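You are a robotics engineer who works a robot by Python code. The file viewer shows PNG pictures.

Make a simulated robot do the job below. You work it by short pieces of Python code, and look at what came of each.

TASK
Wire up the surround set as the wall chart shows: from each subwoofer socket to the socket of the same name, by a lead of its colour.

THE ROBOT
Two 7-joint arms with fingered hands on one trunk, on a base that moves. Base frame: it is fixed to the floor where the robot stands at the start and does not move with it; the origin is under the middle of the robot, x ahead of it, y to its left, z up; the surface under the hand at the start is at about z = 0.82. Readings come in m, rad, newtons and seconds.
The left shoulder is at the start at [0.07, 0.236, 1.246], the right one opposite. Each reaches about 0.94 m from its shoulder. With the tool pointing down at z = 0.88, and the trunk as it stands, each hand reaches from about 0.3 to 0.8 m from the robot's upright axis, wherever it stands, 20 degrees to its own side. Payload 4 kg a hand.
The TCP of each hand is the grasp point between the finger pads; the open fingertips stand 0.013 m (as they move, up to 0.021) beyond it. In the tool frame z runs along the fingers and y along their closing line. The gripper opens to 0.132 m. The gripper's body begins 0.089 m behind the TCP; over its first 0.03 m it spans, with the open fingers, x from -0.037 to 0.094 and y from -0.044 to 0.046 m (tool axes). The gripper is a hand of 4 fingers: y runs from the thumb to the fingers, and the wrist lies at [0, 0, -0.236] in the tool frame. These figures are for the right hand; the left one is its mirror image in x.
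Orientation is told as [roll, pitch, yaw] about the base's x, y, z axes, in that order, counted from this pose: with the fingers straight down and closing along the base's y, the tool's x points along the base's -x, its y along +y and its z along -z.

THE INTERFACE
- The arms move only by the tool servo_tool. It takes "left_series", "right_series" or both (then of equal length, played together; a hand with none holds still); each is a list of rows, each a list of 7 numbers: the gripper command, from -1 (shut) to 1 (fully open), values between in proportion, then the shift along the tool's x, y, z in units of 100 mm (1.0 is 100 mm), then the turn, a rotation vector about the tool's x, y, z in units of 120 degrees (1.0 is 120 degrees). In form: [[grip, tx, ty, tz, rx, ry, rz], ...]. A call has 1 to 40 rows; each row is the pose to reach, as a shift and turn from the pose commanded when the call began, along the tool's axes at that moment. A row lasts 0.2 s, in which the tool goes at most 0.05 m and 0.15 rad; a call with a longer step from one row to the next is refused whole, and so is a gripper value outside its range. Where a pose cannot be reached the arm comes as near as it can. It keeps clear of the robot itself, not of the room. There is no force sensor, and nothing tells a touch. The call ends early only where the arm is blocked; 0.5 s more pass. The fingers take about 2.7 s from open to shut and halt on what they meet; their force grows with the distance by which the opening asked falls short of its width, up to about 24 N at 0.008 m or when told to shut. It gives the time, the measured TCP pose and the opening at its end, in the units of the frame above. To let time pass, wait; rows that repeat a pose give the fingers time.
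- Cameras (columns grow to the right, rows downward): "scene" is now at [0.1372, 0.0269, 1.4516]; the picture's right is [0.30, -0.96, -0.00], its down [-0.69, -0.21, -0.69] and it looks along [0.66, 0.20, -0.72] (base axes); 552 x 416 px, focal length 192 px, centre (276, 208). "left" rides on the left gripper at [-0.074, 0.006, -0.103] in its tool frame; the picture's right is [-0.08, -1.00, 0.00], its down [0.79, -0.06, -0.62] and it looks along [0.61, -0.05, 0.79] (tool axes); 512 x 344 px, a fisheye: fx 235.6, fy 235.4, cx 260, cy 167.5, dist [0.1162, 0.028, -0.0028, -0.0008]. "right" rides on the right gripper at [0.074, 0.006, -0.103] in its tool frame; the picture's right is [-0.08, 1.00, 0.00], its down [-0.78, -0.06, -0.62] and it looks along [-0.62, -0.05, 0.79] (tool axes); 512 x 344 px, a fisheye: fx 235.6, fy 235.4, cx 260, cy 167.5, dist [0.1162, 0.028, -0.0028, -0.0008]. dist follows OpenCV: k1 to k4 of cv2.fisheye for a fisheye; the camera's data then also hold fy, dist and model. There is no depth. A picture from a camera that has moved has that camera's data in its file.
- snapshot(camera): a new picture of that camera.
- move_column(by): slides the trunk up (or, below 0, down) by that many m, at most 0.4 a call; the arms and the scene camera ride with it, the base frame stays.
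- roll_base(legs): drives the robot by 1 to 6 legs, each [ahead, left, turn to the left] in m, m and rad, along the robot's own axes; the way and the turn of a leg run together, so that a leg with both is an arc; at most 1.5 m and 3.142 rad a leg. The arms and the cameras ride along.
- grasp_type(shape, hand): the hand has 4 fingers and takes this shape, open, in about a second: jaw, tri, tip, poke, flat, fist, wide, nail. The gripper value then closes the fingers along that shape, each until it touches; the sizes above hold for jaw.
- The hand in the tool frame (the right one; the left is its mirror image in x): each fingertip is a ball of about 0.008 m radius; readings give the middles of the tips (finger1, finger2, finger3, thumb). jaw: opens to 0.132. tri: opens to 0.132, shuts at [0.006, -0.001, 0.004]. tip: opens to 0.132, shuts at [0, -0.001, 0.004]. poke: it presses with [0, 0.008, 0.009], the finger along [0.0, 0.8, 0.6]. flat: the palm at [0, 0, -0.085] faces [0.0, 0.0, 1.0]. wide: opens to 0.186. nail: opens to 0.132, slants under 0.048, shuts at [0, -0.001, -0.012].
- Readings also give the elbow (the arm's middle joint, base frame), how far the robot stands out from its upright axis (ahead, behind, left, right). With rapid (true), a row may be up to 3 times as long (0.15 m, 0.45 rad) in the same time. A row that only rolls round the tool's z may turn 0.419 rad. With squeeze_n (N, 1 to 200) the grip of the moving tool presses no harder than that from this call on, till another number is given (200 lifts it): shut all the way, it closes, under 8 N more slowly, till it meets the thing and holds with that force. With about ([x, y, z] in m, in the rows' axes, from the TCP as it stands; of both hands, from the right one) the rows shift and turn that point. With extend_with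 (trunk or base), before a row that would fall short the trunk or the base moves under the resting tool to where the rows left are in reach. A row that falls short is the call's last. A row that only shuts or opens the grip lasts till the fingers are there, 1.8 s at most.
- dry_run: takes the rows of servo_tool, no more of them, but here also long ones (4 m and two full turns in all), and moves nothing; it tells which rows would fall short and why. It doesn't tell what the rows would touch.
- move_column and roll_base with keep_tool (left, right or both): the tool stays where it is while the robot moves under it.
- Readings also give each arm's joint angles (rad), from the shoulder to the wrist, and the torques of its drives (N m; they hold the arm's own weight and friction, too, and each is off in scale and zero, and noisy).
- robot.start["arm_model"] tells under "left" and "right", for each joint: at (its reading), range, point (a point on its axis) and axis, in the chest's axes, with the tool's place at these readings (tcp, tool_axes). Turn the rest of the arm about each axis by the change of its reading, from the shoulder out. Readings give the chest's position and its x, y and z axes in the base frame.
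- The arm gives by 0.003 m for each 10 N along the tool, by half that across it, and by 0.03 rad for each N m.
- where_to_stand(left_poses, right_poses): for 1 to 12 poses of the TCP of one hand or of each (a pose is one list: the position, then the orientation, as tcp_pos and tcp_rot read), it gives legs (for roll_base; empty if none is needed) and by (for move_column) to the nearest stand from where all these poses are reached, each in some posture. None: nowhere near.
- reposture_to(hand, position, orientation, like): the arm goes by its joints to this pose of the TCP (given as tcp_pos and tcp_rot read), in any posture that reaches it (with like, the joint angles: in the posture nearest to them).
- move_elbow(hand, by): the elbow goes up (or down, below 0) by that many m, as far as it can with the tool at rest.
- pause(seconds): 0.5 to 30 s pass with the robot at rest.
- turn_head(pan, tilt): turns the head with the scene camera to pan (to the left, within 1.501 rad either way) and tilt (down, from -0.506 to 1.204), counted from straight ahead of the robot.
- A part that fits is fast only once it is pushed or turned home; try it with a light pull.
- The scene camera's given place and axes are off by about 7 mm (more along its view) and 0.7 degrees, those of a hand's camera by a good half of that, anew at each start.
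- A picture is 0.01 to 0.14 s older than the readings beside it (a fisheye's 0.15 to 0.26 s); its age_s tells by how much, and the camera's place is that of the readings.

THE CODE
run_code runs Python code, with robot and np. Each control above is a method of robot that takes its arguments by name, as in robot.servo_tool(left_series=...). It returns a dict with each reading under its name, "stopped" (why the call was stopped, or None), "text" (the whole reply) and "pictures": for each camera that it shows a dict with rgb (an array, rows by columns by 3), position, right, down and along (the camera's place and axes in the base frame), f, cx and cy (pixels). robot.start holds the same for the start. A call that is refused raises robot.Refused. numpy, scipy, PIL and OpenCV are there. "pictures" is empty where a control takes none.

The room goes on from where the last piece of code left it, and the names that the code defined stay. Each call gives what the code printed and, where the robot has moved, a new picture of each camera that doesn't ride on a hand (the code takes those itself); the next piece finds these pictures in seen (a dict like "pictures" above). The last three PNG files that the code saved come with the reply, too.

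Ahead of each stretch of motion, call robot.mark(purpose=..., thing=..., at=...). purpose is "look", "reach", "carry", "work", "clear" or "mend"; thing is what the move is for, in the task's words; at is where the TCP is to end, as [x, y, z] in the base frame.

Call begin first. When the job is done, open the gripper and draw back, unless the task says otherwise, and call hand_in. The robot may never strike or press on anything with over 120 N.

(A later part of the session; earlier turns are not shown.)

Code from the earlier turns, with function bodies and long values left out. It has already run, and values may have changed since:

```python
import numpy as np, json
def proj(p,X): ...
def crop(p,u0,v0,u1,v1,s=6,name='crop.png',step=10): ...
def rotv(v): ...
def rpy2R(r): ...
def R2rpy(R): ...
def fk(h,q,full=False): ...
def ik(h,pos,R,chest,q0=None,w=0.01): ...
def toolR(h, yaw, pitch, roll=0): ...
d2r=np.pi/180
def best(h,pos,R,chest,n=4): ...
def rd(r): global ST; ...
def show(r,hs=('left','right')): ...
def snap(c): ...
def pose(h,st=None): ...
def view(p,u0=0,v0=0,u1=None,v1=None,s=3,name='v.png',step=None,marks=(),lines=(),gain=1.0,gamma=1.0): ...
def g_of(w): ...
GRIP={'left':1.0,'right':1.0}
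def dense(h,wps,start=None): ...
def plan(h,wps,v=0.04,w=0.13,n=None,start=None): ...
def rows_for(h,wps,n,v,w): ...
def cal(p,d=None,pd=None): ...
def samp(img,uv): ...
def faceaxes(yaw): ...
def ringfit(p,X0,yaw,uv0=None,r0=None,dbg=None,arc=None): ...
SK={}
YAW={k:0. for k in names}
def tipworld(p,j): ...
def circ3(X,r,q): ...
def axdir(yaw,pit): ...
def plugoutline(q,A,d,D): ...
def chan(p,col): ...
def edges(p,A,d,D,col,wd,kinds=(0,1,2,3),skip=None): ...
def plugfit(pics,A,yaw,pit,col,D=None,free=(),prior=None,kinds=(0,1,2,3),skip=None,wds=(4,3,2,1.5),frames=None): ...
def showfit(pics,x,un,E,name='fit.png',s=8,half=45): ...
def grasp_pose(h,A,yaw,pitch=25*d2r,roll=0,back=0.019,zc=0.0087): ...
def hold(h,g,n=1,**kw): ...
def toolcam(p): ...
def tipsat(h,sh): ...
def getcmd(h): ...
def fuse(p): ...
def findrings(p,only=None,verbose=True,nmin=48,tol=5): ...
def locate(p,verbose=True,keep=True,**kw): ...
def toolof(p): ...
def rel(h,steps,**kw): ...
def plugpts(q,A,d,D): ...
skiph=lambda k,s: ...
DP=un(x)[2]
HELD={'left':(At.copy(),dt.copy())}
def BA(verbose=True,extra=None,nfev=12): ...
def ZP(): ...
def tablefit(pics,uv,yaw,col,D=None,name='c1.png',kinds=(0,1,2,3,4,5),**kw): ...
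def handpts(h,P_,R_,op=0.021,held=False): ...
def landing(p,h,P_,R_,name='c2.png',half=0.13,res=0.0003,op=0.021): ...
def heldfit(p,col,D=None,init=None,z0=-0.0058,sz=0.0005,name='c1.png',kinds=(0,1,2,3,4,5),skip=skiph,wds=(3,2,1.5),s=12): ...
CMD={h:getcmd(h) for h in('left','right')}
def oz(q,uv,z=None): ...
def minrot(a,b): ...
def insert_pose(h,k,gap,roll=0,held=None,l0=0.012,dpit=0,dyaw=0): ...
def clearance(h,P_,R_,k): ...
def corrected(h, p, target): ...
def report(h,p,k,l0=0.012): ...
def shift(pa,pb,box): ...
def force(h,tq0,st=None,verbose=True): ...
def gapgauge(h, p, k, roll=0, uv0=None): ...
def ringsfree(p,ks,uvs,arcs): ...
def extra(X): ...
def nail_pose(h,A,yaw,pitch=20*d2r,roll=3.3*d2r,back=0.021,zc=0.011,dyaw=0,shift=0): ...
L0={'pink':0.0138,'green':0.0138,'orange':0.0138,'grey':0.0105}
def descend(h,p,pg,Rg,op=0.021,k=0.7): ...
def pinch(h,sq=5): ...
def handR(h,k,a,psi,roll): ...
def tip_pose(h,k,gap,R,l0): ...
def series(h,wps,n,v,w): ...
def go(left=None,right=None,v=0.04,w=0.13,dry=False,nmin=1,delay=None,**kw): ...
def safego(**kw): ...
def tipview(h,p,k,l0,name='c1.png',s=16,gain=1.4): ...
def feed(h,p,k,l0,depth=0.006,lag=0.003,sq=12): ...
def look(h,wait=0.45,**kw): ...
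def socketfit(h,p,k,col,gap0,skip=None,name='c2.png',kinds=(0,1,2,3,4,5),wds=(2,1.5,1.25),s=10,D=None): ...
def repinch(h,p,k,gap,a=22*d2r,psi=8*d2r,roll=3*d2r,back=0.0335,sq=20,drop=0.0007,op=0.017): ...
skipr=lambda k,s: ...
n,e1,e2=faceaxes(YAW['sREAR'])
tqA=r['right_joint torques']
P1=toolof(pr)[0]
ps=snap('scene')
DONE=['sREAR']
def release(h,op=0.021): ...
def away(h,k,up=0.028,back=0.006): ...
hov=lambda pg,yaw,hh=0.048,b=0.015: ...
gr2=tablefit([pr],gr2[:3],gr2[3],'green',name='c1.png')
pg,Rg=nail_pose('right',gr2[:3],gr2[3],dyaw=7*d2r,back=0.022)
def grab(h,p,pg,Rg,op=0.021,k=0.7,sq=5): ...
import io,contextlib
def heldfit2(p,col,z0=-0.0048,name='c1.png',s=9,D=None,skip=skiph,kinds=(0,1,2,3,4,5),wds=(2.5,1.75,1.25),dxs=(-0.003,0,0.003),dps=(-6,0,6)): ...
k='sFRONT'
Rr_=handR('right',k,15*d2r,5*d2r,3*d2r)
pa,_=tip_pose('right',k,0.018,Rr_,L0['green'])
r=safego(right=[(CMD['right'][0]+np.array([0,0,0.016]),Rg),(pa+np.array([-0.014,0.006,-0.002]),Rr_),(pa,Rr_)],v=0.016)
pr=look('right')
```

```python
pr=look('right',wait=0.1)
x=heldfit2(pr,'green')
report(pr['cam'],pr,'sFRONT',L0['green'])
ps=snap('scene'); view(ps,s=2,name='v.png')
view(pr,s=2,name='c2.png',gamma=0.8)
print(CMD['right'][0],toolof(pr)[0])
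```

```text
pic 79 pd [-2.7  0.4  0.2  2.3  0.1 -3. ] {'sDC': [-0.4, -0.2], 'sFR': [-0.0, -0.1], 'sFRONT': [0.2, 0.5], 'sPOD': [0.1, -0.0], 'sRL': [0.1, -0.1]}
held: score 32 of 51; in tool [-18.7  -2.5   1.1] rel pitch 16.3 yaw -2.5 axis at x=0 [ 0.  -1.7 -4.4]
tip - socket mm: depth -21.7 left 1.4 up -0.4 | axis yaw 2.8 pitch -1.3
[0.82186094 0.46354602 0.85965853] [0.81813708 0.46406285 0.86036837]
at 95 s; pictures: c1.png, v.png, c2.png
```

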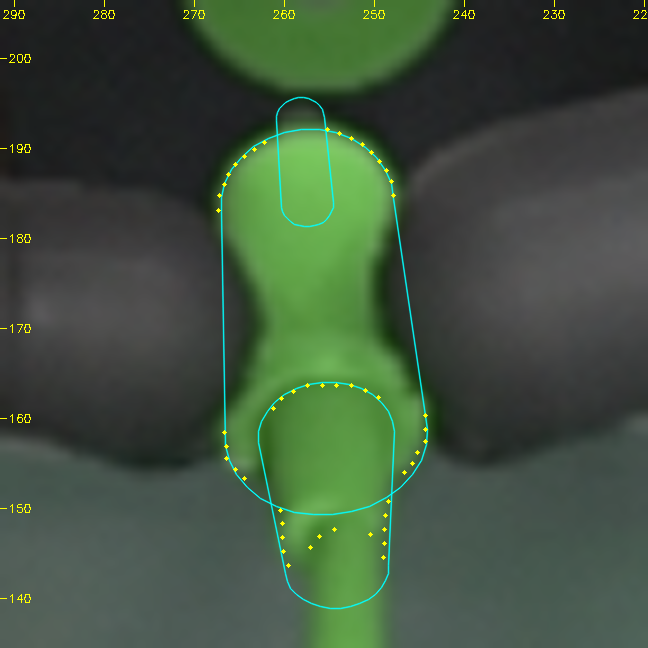

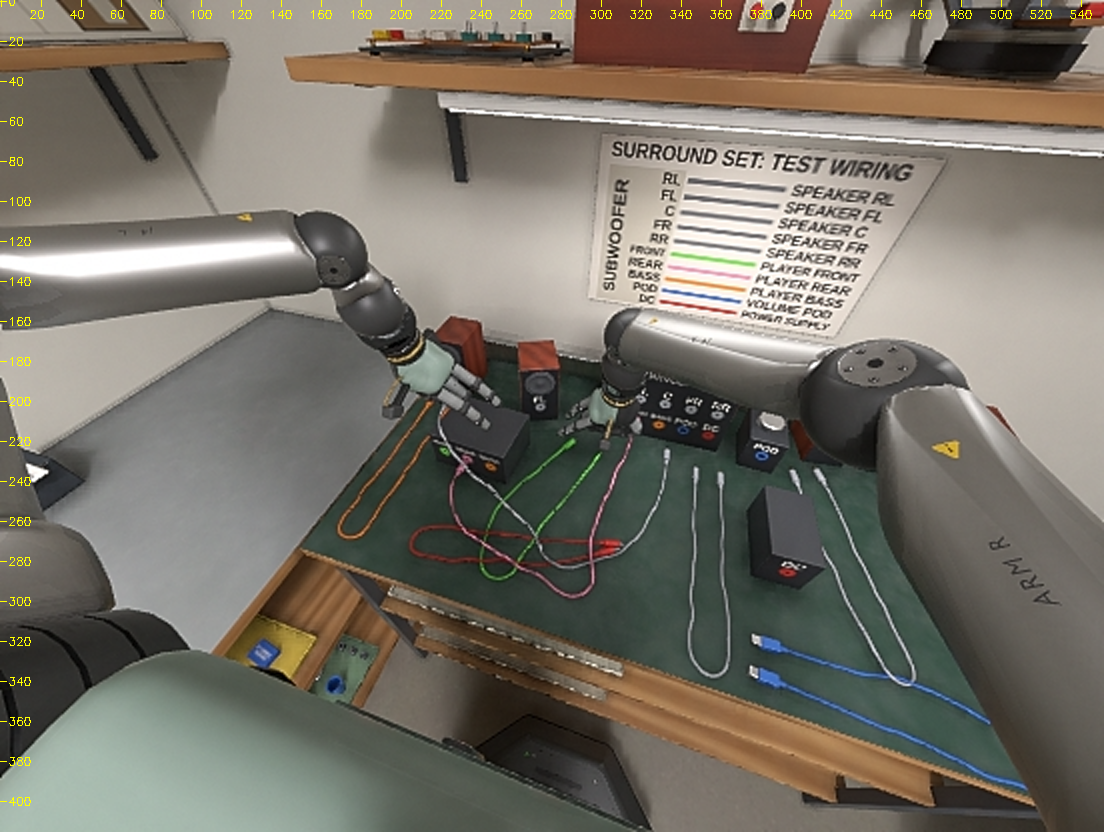

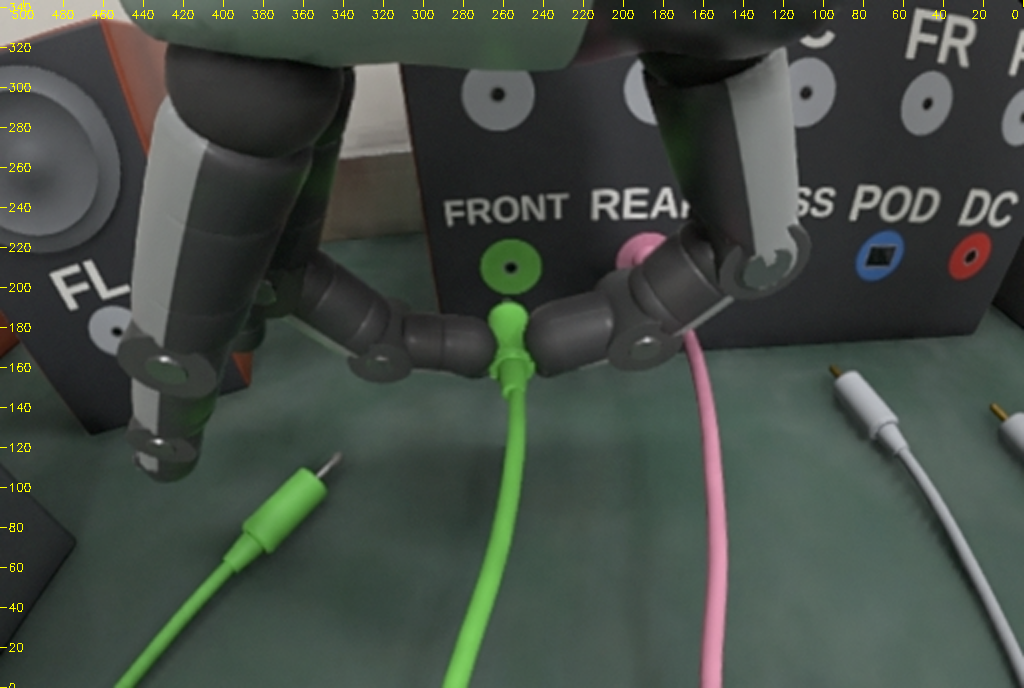

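```python
k='sFRONT'
tp=tip_pose('right',k,0.0035,Rr_,L0['green']); c=corrected('right',pr,tp)
clearance('right',*tp,k)
robot.mark(purpose='carry',thing='green lead, plug for subwoofer FRONT',at=[float(a) for a in c[0]])
safego(right=[c],v=0.012,nmin=2)
pr=look('right'); x=heldfit2(pr,'green'); report('right',pr,k,L0['green']); tipview('right',pr,k,L0['green'],name='c2.png')
print(CMD['right'][0],toolof(pr)[0])
```

```text
th(f-28 l-13 h8) thD(f-29 l-32 h15) thP(f-32 l-50 h40) f2(f-31 l10 h8) f2D(f-35 l29 h17) f2P(f-42 l47 h43) f1(f-58 l88 h-1) f1D(f-60 l76 h12) f3(f-14 l91 h11) f3D(f-16 l79 h24) f3P(f-21 l52 h54) f3K(f-27 l25 h96) cam(f-117 l-7 h78)
4 rows; every row is in reach
right
right 4 rows; err mm [ 2.4  0.8 -1.7] mrad [ 8. -3.  2.] open 0.0055 tq [23.14, -0.5, 6.36, -2.45, 0.22, 0.09, 0.21] stopped None
pic 81 pd [-1.6 -0.2  0.6  0.5  0.1  0.6] {'FL': [0.2, 0.0], 'sC': [-0.1, -0.0], 'sFR': [0.1, 0.0], 'sFRONT': [-0.1, 0.0], 'sPOD': [-0.1, 0.1], 'sRL': [-0.1, -0.2]}
held: score 36 of 53; in tool [-18.7  -2.5   1.2] rel pitch 16.5 yaw -2.6 axis at x=0 [ 0.  -1.6 -4.3]
tip - socket mm: depth 0.1 left 0.0 up -1.0 | axis yaw 2.4 pitch -1.0
[0.8400421  0.46230448 0.86001435] [0.83994063 0.46294264 0.85969174]
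at 97 s; pictures: scene, c1.png, c2.png
```

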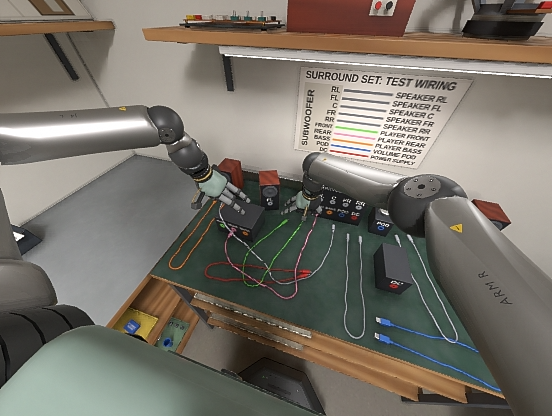

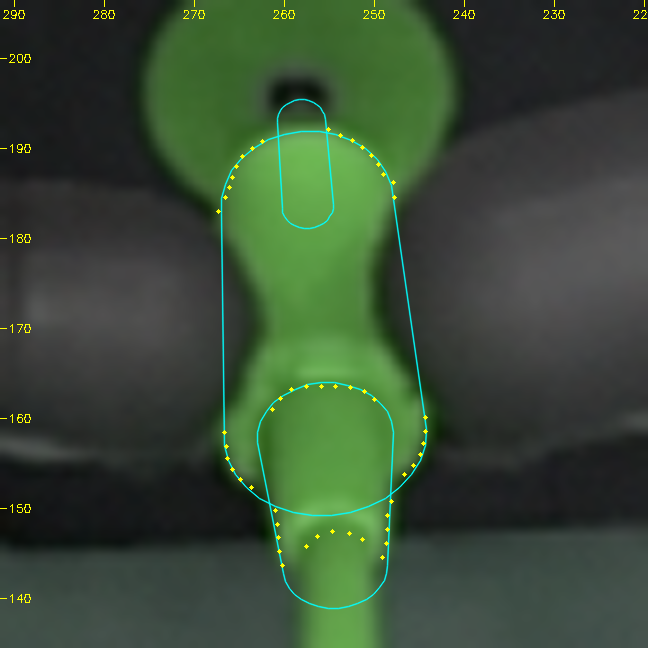

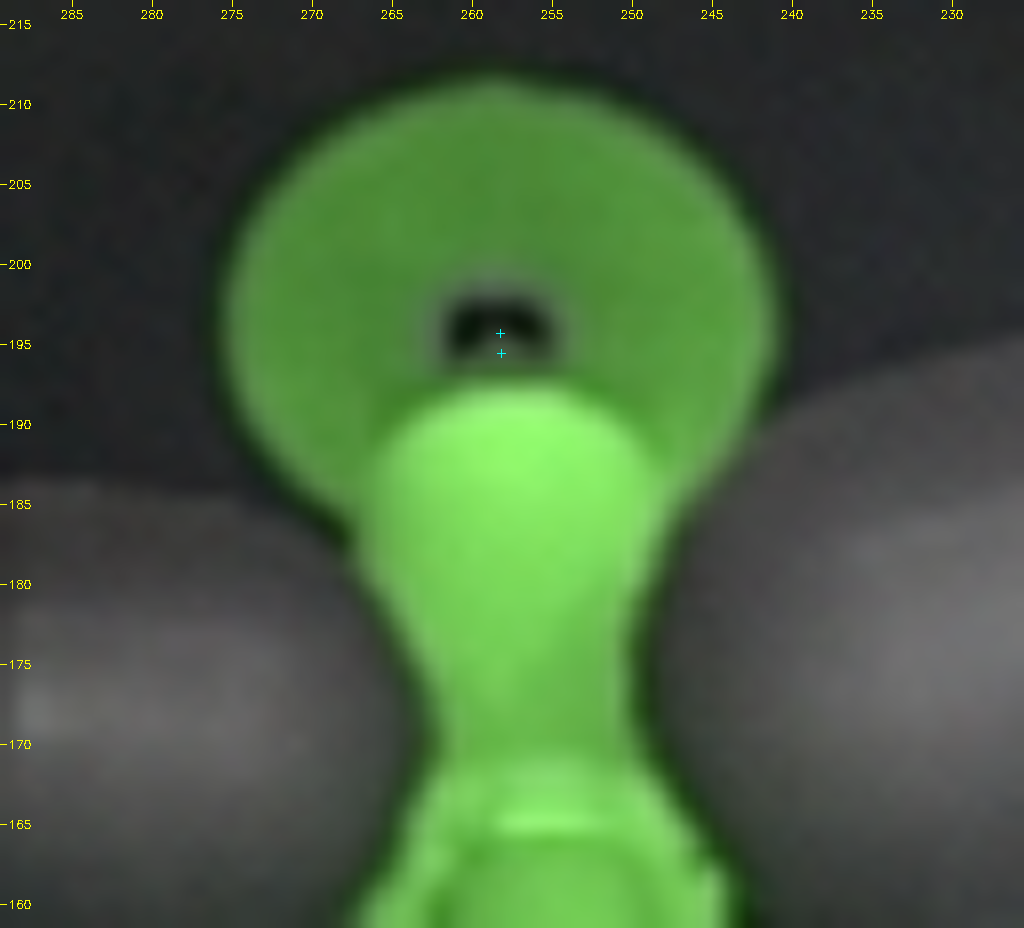

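```python
tq0=ST['right_joint torques']
robot.mark(purpose='work',thing='green lead, plug into subwoofer FRONT',at=[float(a) for a in CMD['right'][0]+np.array([0.009,0,0])])
feed('right',pr,k,L0['green']); force('right',tq0)
pr=look('right',keep=False); x=socketfit('right',pr,k,'green',0.0065)
print(CMD['right'][0],toolof(pr)[0])
```

```text
right 5 rows; err mm [-0.4  0.1 -0.9] mrad [ 6. -1. -1.] open 0.0036 tq [24.6, -1.76, 5.87, -4.15, 1.14, -0.29, 0.15] stopped None
force on world N [3.1 1.8 0.3] res [ 0.09 -1.08 -0.92 -0.86  0.01  0.06 -0.06]
pic 82 pd [-1.8 -0.1  0.2  0.3  0.3  0.9] {'FL': [0.2, -0.0], 'sBASS': [-0.0, 0.1], 'sC': [-0.1, -0.0], 'sFR': [0.1, 0.0], 'sPOD': [-0.0, 0.0], 'sRL': [-0.1, -0.1]}
fit A [0.8672 0.4621 0.8631] yaw 0.9 pit 2.9 {} n 53 med 0.15 out 0 sd [0.52 0.07 0.28] [0.1 0.4]
  score 37 gap 4.9 mm; in tool [-19.9  -3.8   2.2]
[0.84889823 0.46368075 0.86044839] [0.84712308 0.46437855 0.86016668]
at 99 s; pictures: scene, c2.png
```

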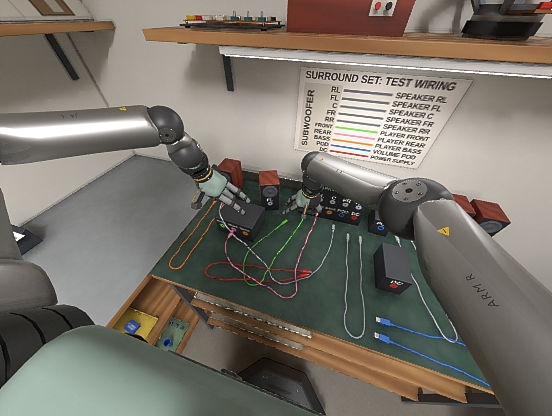

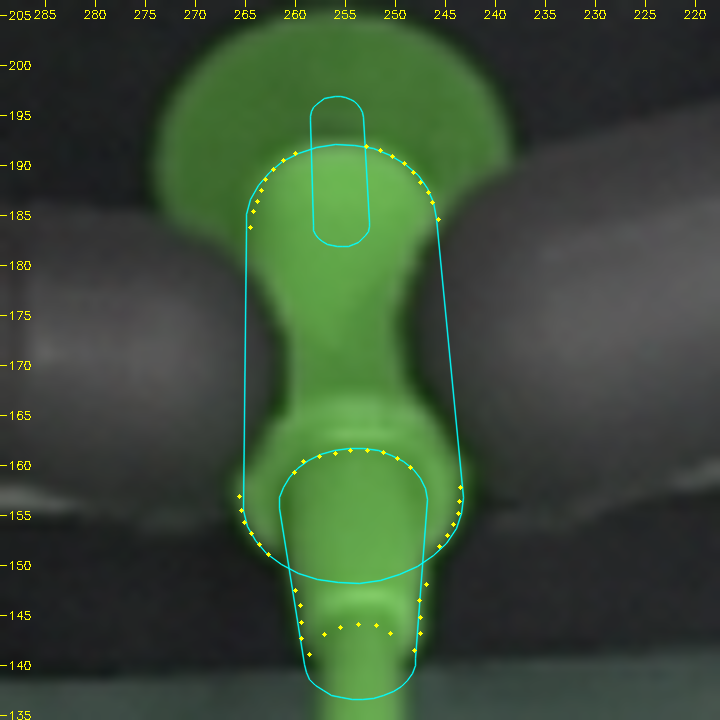

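```python
robot.mark(purpose='work',thing='green lead, plug into subwoofer FRONT',at=[float(a) for a in SK[k]-np.array([0.036,0,0.004])])
repinch('right',pr,k,0.0052)
pr=look('right',keep=False); x=socketfit('right',pr,k,'green',0.005,skip=skipr)
print(CMD['right'][0],toolof(pr)[0]); tq0=ST['right_joint torques']
```

```text
right 6 rows; err mm [1.2 0.2 0.6] mrad [ 3.  8. -2.] open 0.0005 tq [24.38, -1.2, 8.49, -3.0, 1.05, -0.44, 0.19] stopped None
pic 83 pd [-1.4  0.   0.3  0.2  0.   0.3] {'FL': [0.2, -0.0], 'sBASS': [-0.1, 0.0], 'sC': [-0.1, -0.0], 'sFR': [0.0, 0.0], 'sFRONT': [0.1, 0.1], 'sPOD': [-0.0, 0.0], 'sRL': [0.0, -0.1]}
fit A [0.866  0.4621 0.8636] yaw 0.9 pit 1.4 {} n 44 med 0.07 out 0 sd [0.81 0.07 0.28] [0.3 0.3]
  score 39 gap 6.1 mm; in tool [-30.5  -5.3   0.8]
[0.83772681 0.4630959  0.85284256] [0.8369307  0.46378285 0.853224  ]
at 102 s; pictures: scene, c2.png
```

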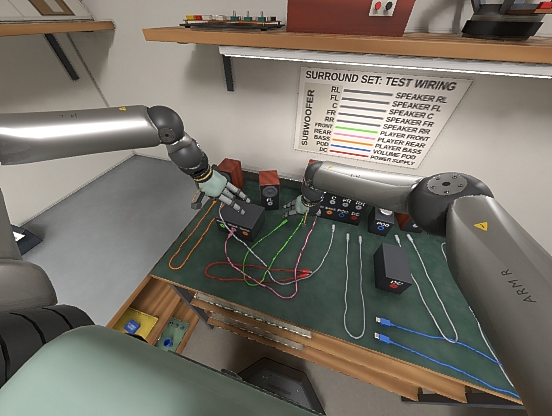

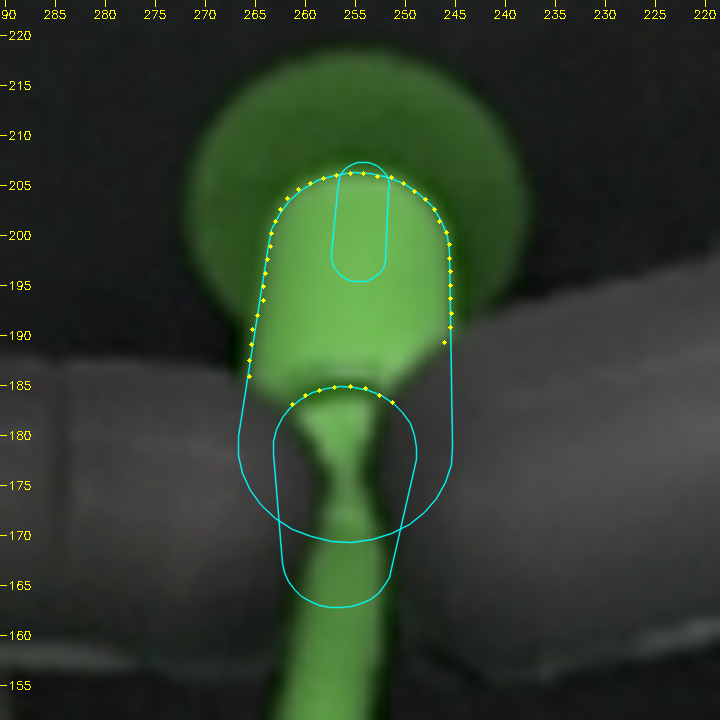

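```python
def push(h,k,d,n_=5,sq=20):
    n=axdir(YAW[k],0); return rel(h,[(-1,n*d*(j+1)/n_) for j in range(n_)],squeeze_n=sq)
robot.mark(purpose='work',thing='green lead, press plug home in subwoofer FRONT',at=[float(a) for a in CMD['right'][0]+np.array([0.007,0,0])])
push('right',k,0.016); force('right',tq0)
pr=look('right',keep=False); x=socketfit('right',pr,k,'green',0.000,skip=skipr)
print(CMD['right'][0],toolof(pr)[0])
```

```text
right 5 rows; err mm [-8.1  1.7  0.5] mrad [-0. 12. -2.] open 0.0018 tq [30.1, 1.92, 7.03, -9.54, 3.23, -3.27, 0.05] stopped None
right cmd [0.8545 0.4632 0.8533] [ 0.0571 -0.3918  0.124 ] res 0.001 meas [0.8456, 0.4649, 0.8533] [0.05, -0.377, 0.121] 1.2
force on world N [15.9  1.8 -1.6] res [ 0.6  -0.46 -0.82 -1.01  0.03  0.12 -0.14]
pic 84 pd [-1.3 -0.1 -0.   0.7  0.5  0.6] {'FL': [0.1, 0.0], 'sBASS': [-0.1, 0.1], 'sC': [-0.1, -0.1], 'sFR': [0.1, -0.0], 'sFRONT': [0.0, -0.1], 'sPOD': [-0.1, 0.0]}
fit A [0.8729 0.4625 0.8638] yaw -0.6 pit 1.0 {} n 43 med 0.07 out 0 sd [0.77 0.07 0.28] [0.3 0.3]
  score 38 gap -0.8 mm; in tool [-30.3  -6.    0.4]
[0.85448082 0.46315547 0.85326655] [0.84399747 0.46492356 0.85333556]
at 104 s; pictures: scene, c2.png
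```

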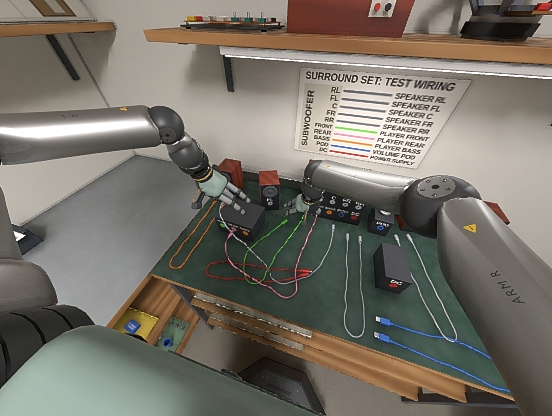

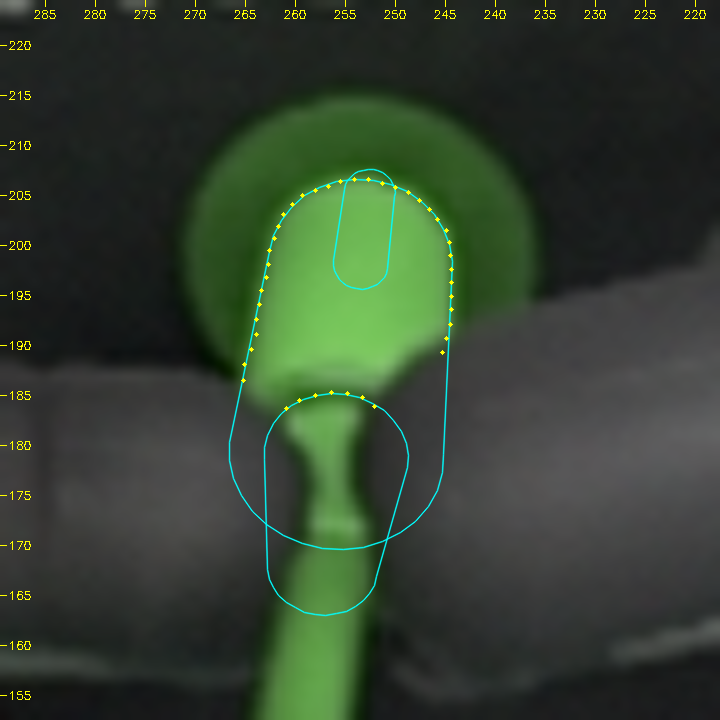

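```python
robot.mark(purpose='work',thing='green lead, light pull on the plug in subwoofer FRONT',at=[float(a) for a in toolof(pr)[0]])
push('right',k,-0.014,3); force('right',tq0)
pr=look('right',keep=False); x=socketfit('right',pr,k,'green',0.000,skip=skipr)
print(CMD['right'][0],toolof(pr)[0])
pl=look('left',wait=0,keep=False)
HELD['left']=(np.array([0.0165,-0.002,-0.003]),np.array([0.995,-0.02,0.08]))
x=heldfit2(pl,'grey',dps=(-8,-4,0,4,8))
view(pl,s=2,name='v.png',gamma=0.8)
```

```text
right 3 rows; err mm [ 4.4  0.1 -0.1] mrad [-5.  3. -8.] open 0.0004 tq [21.45, -2.58, 8.01, -0.23, -0.27, 1.07, 0.16] stopped None
force on world N [-8.  -1.7 -0.2] res [ 0.26 -0.03 -0.22 -0.07  0.01  0.02 -0.03]
pic 85 pd [-0.7  0.9  0.   0.2  0.6  1.6] {'FL': [0.2, 0.0], 'sBASS': [-0.1, 0.0], 'sC': [0.0, -0.1], 'sFR': [0.2, 0.0], 'sFRONT': [0.0, 0.0], 'sPOD': [-0.1, 0.0], 'sRL': [0.0, -0.1]}
fit A [0.8727 0.4624 0.8639] yaw -0.2 pit 0.7 {} n 42 med 0.08 out 0 sd [0.8  0.07 0.28] [0.3 0.3]
  score 38 gap -0.6 mm; in tool [-30.4  -6.    1.1]
[0.8404809  0.46310661 0.85326655] [0.8434751  0.46477457 0.85369584]
pic 86 pd [-0.6 -0.1  0.1 -0.6  0.6  0.6] {'pFRONT': [0.2, -0.6], 'pREAR': [0.0, -0.1], 'pBASS': [-0.2, 0.6]}
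held: score 33 of 51; in tool [16.6 -2.9 -1.4] rel pitch 10.3 yaw -0.7 axis at x=0 [ 0.  -2.7 -4.4]
at 104 s; pictures: scene, c2.png, c1.png, v.png
```

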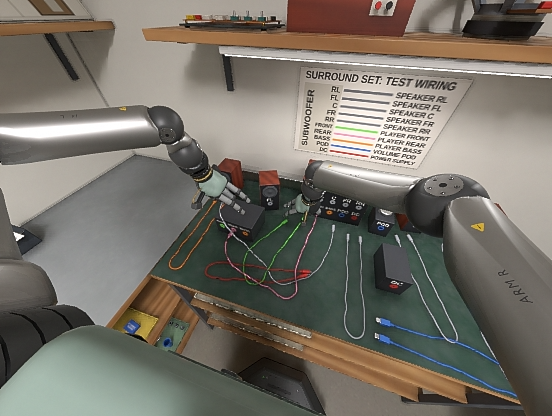

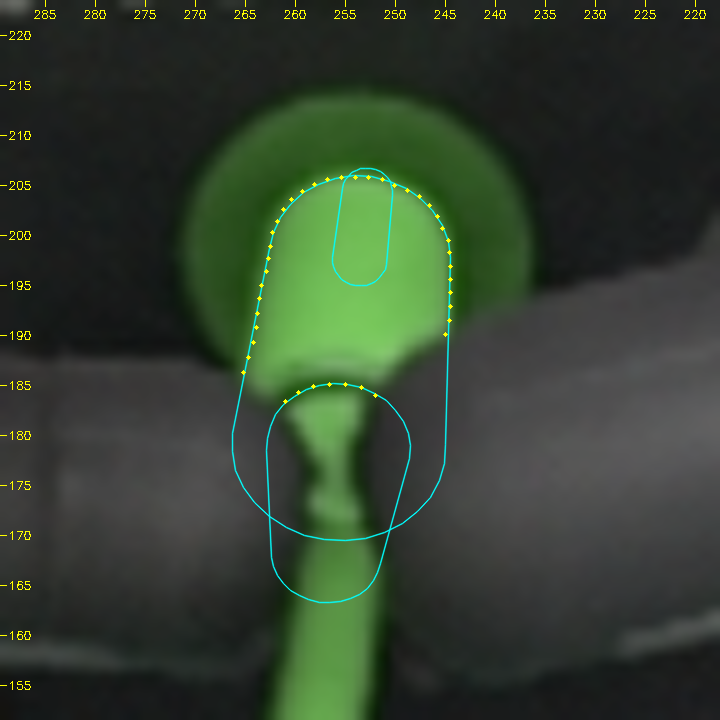

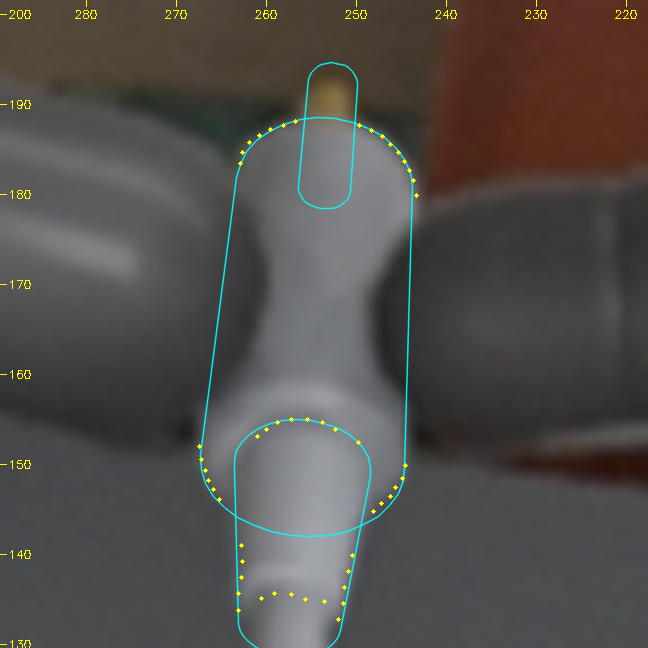

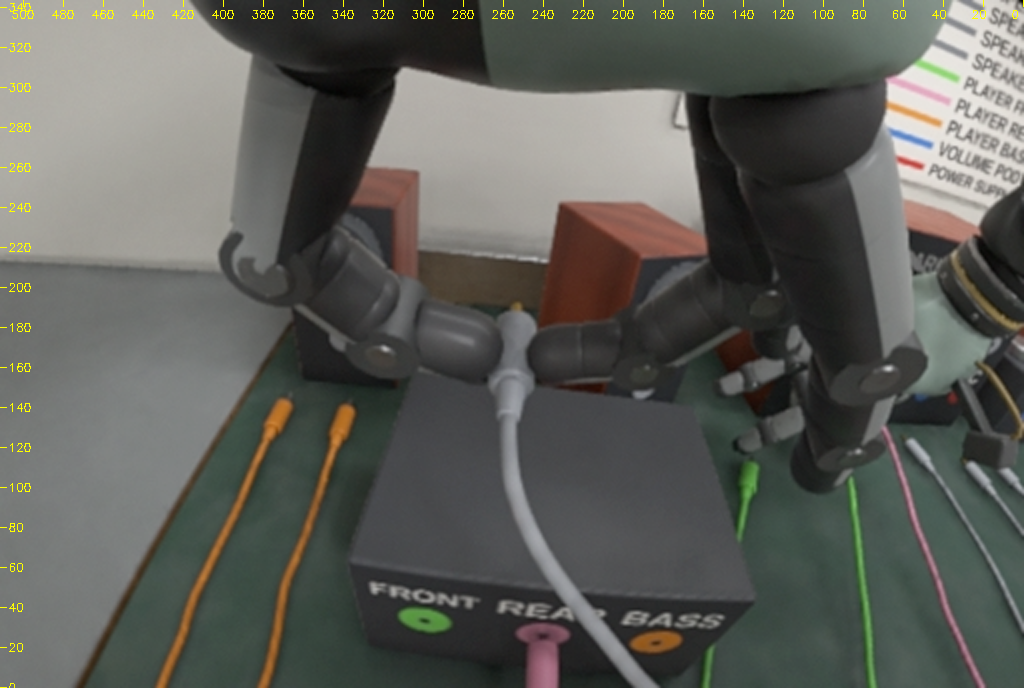

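```python
DONE.append('sFRONT')
k='sRL'
Rl_=handR('left',k,11*d2r,6*d2r,3*d2r)
tp=tip_pose('left',k,0.015,Rl_,L0['grey']); clearance('left',*tip_pose('left',k,-0.005,Rl_,L0['grey']),k)
Rw=toolR('right',10*d2r,20*d2r); Pw=np.array([0.70,0.20,0.99])
robot.mark(purpose='clear',thing='green lead, plug in subwoofer FRONT',at=[float(a) for a in Pw])
release('right')
aw=away('right','sFRONT')
lw=[(np.array([0.765,0.52,0.965]),Rl_),(tp[0]-np.array([0.015,0,-0.004]),Rl_),tp]
rw=[aw,(aw[0]+np.array([-0.035,-0.04,0.035]),aw[1]),(Pw,Rw)]
r=go(left=lw,right=rw,dry=True,delay={'left':5})
```

```text
th(f-13 l13 h7) thD(f-13 l32 h14) thP(f-14 l49 h40) f2(f-17 l-10 h7) f2D(f-20 l-29 h16) f2P(f-26 l-47 h43) f1(f-46 l-87 h-1) f1D(f-47 l-76 h13) f3(f-1 l-92 h8) f3D(f-2 l-80 h22) f3P(f-4 l-53 h52) f3K(f-6 l-26 h94) cam(f-97 l8 h84)
right 1 rows; err mm [0.6 0.8 0.6] mrad [-7.  7. -5.] open 0.0206 tq [22.86, -0.34, 6.46, -2.79, -0.22, -0.11, 0.29] stopped None
15 rows; every row is in reach
left
  least gap between hands 0.092
at 106 s; pictures: scene
```

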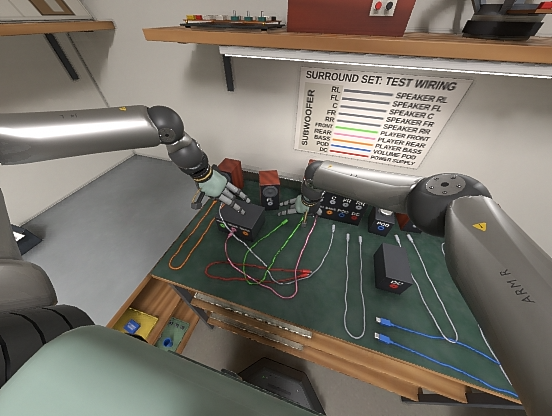

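```python
Rl_=handR('left',k,11*d2r,7.5*d2r,3*d2r)
tp=tip_pose('left',k,0.014,Rl_,L0['grey'])
lw=[(np.array([0.765,0.52,0.965]),Rl_),(tp[0]-np.array([0.015,0,-0.004]),Rl_),tp]
robot.mark(purpose='carry',thing='grey lead, plug for subwoofer RL',at=[float(a) for a in tp[0]])
safego(left=lw,right=rw,delay={'left':5})
pl=look('left'); x=heldfit2(pl,'grey'); report('left',pl,k,L0['grey'])
view(pl,s=2,name='v.png',gamma=0.8)
print(CMD['left'][0],toolof(pl)[0])
```

```text
15 rows; every row is in reach
left
  least gap between hands 0.092
left 15 rows; err mm [-1.4  0.   1.1] mrad [-0. -1. -3.] open 0.0035 tq [33.15, 1.33, 7.55, -2.91, 0.56, -0.1, -0.09] stopped None
right 15 rows; err mm [-1.6  1.9 -0.2] mrad [-4. -2. -8.] open 0.0214 tq [16.91, -4.35, 10.0, -1.14, 0.09, 0.09, 0.27] stopped None
pic 87 pd [-0.5 -0.5 -0.1 -1.2  0.2 -0.4] {'FL': [-0.0, -0.1], 'sBASS': [-0.0, 0.1], 'sRL': [0.0, 0.0], 'sRR': [-0.1, -0.1]}
held: score 33 of 47; in tool [15.9 -2.7 -2.1] rel pitch 9.4 yaw -0.3 axis at x=0 [ 0.  -2.6 -4.8]
tip - socket mm: depth -16.6 left 0.2 up 1.5 | axis yaw -7.3 pitch 2.0
[0.83141077 0.4625833  0.91955948] [0.8296836  0.46297411 0.92030592]
at 110 s; pictures: scene, c1.png, v.png
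```

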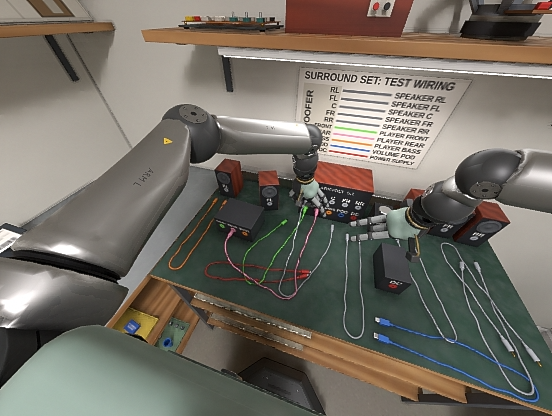

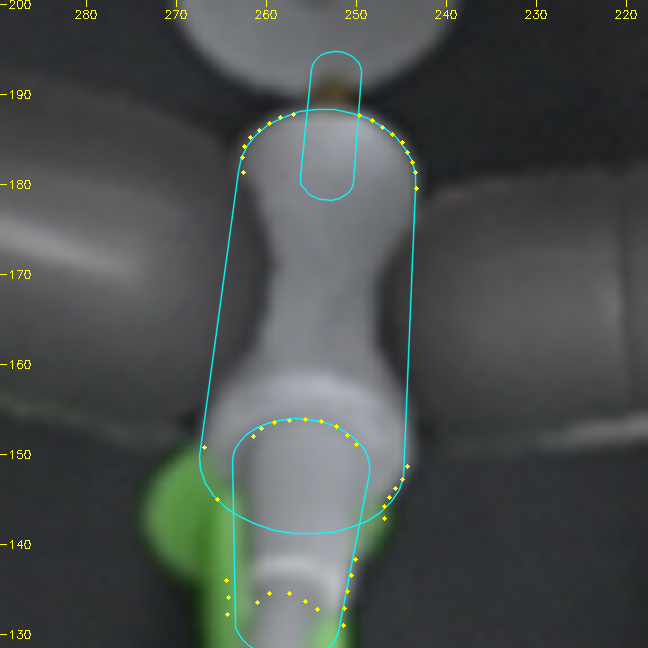

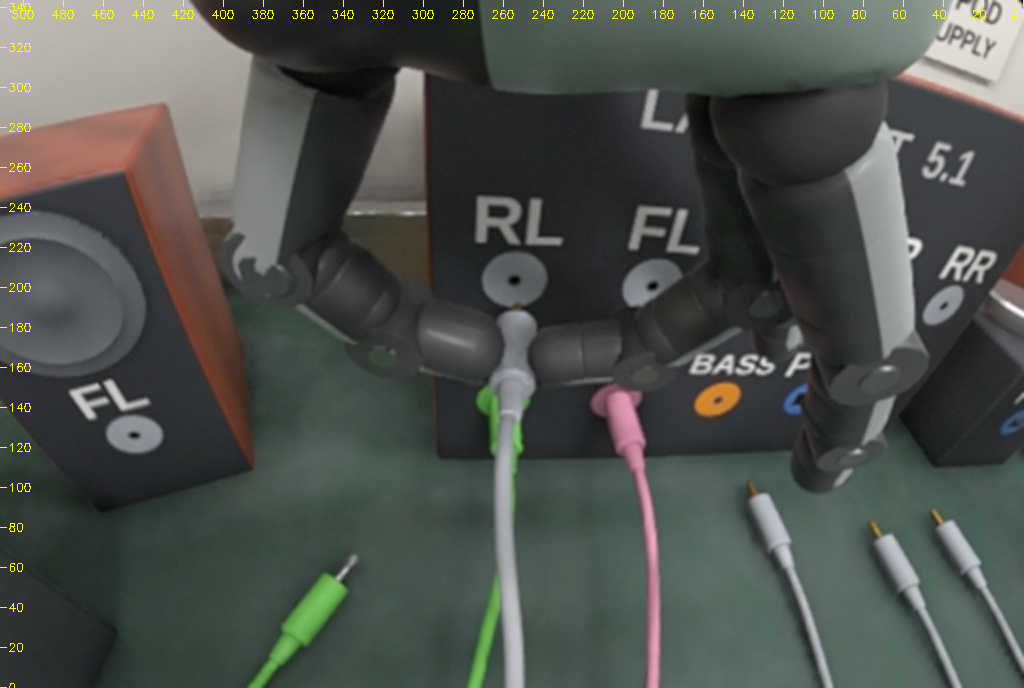

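```python
def mouth(h,p,k,col,R,gap=0.002,thing=None,**kw):
    tp=tip_pose(h,k,gap,R,L0[col]); c=corrected(h,p,tp)
    robot.mark(purpose='carry',thing=thing,at=[float(a) for a in c[0]])
    safego(**{h:[c]},v=0.012,nmin=2)
    p=look(h); heldfit2(p,col,**kw); report(h,p,k,L0[col]); tipview(h,p,k,L0[col],name='c2.png')
    print(CMD[h][0],toolof(p)[0]); return p
pl=mouth('left',pl,k,'grey',Rl_,thing='grey lead, plug for subwoofer RL')
```

```text
3 rows; every row is in reach
left
left 3 rows; err mm [ 0.6 -0.5  0.9] mrad [-2. -1. -2.] open 0.0035 tq [32.43, 0.6, 6.35, -3.78, 0.83, 0.01, -0.16] stopped None
pic 88 pd [-1.6  0.3  0.8 -0.3  0.1  1.4] {'FL': [0.1, -0.2], 'sBASS': [-0.0, 0.2], 'sREAR': [0.1, 0.1], 'sRL': [-0.1, 0.0], 'sRR': [-0.1, -0.0]}
held: score 23 of 45; in tool [15.3 -2.6 -2.6] rel pitch 7.9 yaw 0.2 axis at x=0 [ 0.  -2.6 -4.7]
tip - socket mm: depth -2.1 left -0.1 up 0.6 | axis yaw -7.3 pitch 3.5
[0.84596094 0.46237027 0.91803615] [0.84489569 0.46266659 0.91882558]
at 111 s; pictures: scene, c1.png, c2.png
```

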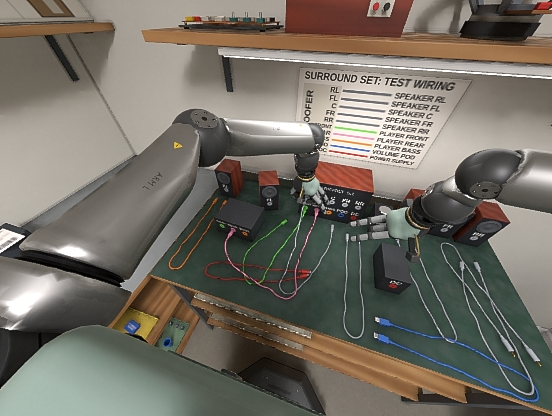

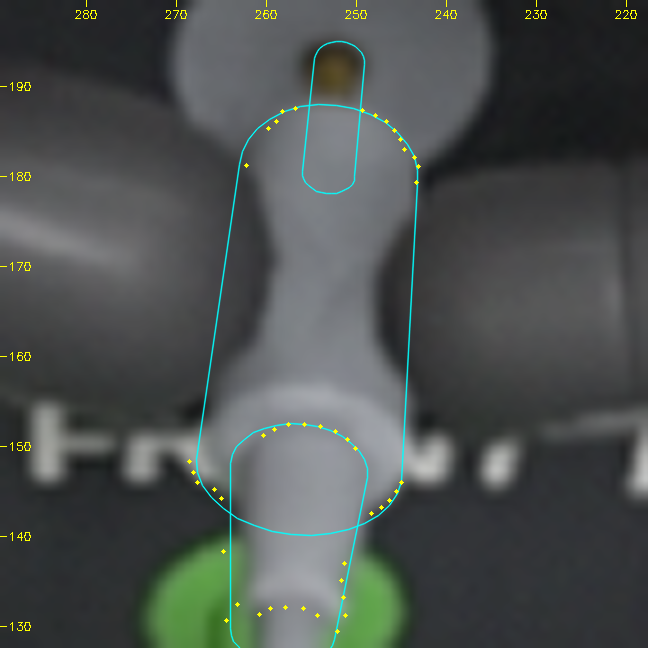

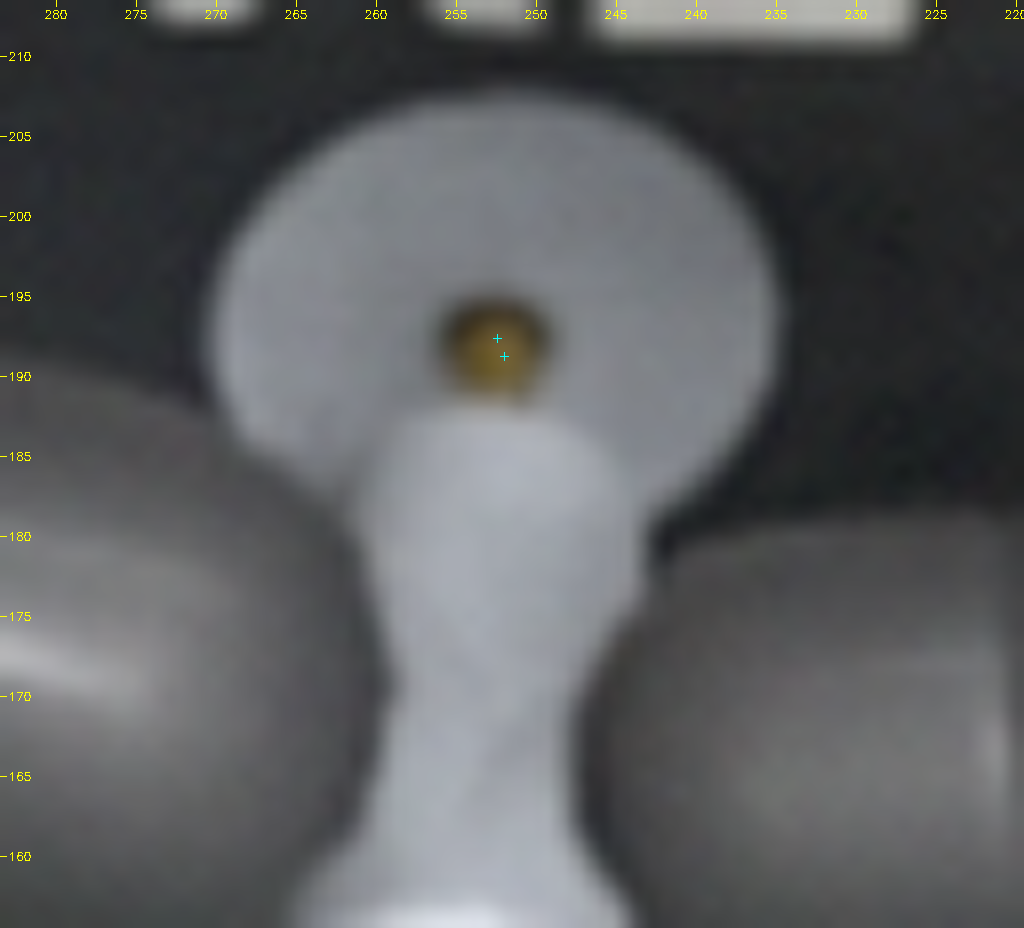

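```python
tq0=ST['left_joint torques']
robot.mark(purpose='work',thing='grey lead, plug into subwoofer RL',at=[float(a) for a in CMD['left'][0]+np.array([0.009,0,0])])
feed('left',pl,k,L0['grey'],lag=0.0024); force('left',tq0)
pl=look('left',keep=False); x=socketfit('left',pl,k,'grey',0.004)
print(CMD['left'][0],toolof(pl)[0]); tipview('left',pl,k,0,name='c1.png')
```

```text
left 6 rows; err mm [-1.6  1.6  0.6] mrad [ 1.  4. -1.] open 0.0029 tq [35.05, -0.31, 7.69, -5.45, 2.66, -0.38, -0.11] stopped None
force on world N [ 4.9 -3.6  1.5] res [ 0.09  0.28 -0.48 -0.61  0.03  0.08  0.05]
pic 89 pd [-1.5  0.3  0.1 -1.4  0.4  1.7] {'FL': [0.0, -0.3], 'sBASS': [0.1, 0.1], 'sDC': [-0.0, 0.1], 'sREAR': [0.1, 0.1], 'sRR': [-0.1, -0.0]}
fit A [0.8636 0.4623 0.9256] yaw -0.5 pit -7.8 {} n 13 med 0.07 out 1 sd [0.87 0.12 0.49] [0.2 0.9]
  score 9 gap 8.5 mm; in tool [12.1 -1.5 -4.6]
[0.85594978 0.45921297 0.9190103 ] [0.85248168 0.46181985 0.91879959]
at 112 s; pictures: scene, c2.png, c1.png
```

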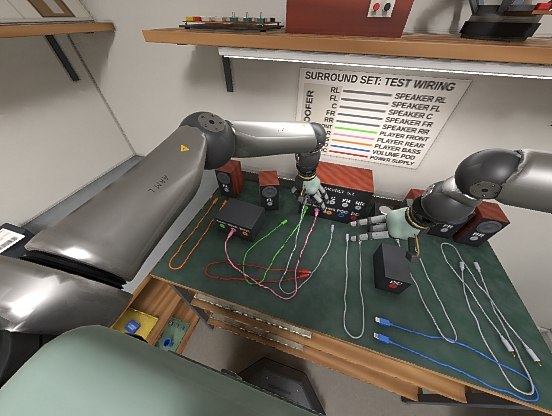

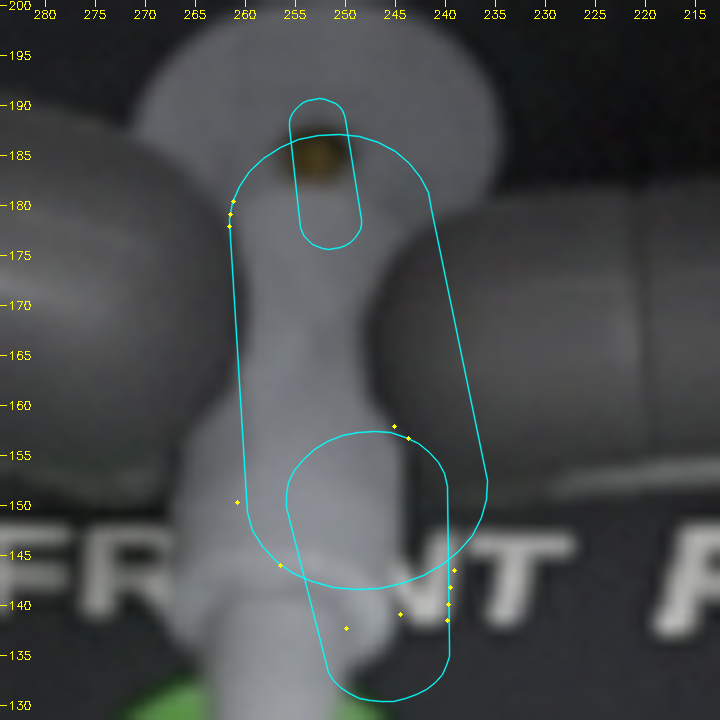

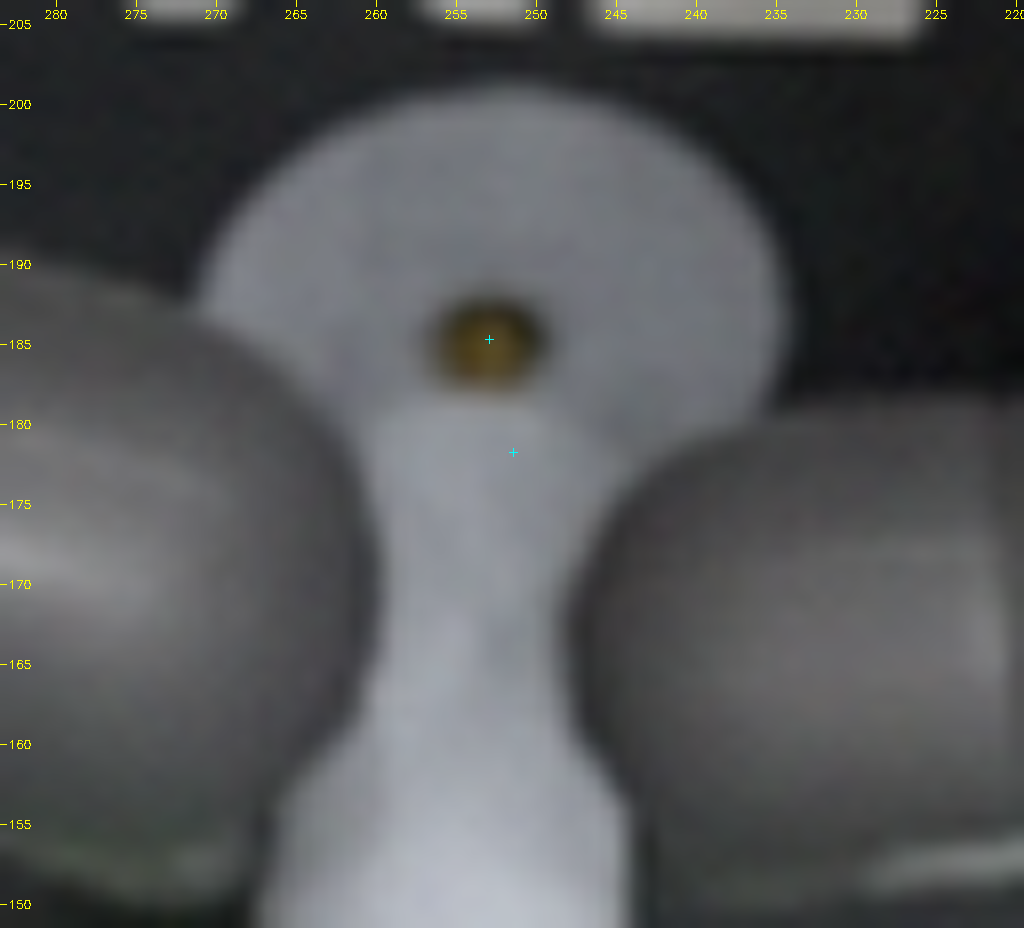

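```python
HELD['left']=(np.array([0.0100,-0.0026,-0.0035]),np.array([0.99,0.0,0.12]))
x=heldfit2(pl,'grey',dps=(-10,-5,0,5),skip=lambda k,s:(k==0 and 0.05<s<0.7) or k==1)
report('left',pl,k,L0['grey'])
view(pl,215,110,295,205,10,'c2.png',gamma=0.8,gain=1.3)
view(pl,s=2,name='v.png',gamma=0.8)
clearance('left',*toolof(pl),k)
print(ST['left_fingertips'])
```

```text
held: score 23 of 36; in tool [11.8 -1.5 -6.3] rel pitch -7.5 yaw 2.4 axis at x=0 [ 0.  -2.  -4.7]
tip - socket mm: depth 0.7 left -1.5 up 6.3 | axis yaw -8.2 pitch 18.8
th(f-10 l13 h6) thD(f-10 l32 h14) thP(f-11 l49 h39) f2(f-15 l-10 h6) f2D(f-18 l-29 h15) f2P(f-24 l-47 h42) f1(f-46 l-87 h-2) f1D(f-46 l-75 h12) f3(f-1 l-92 h7) f3D(f-1 l-80 h21) f3P(f-3 l-53 h51) f3K(f-5 l-26 h94) cam(f-94 l10 h84)
[[-0.0229, 0.0794, 0.0026], [-0.0003, 0.0076, -0.0103], [0.0233, 0.0787, 0.0028], [-0.0003, -0.0155, -0.012]]
at 112 s; pictures: c1.png, c2.png, v.png
```

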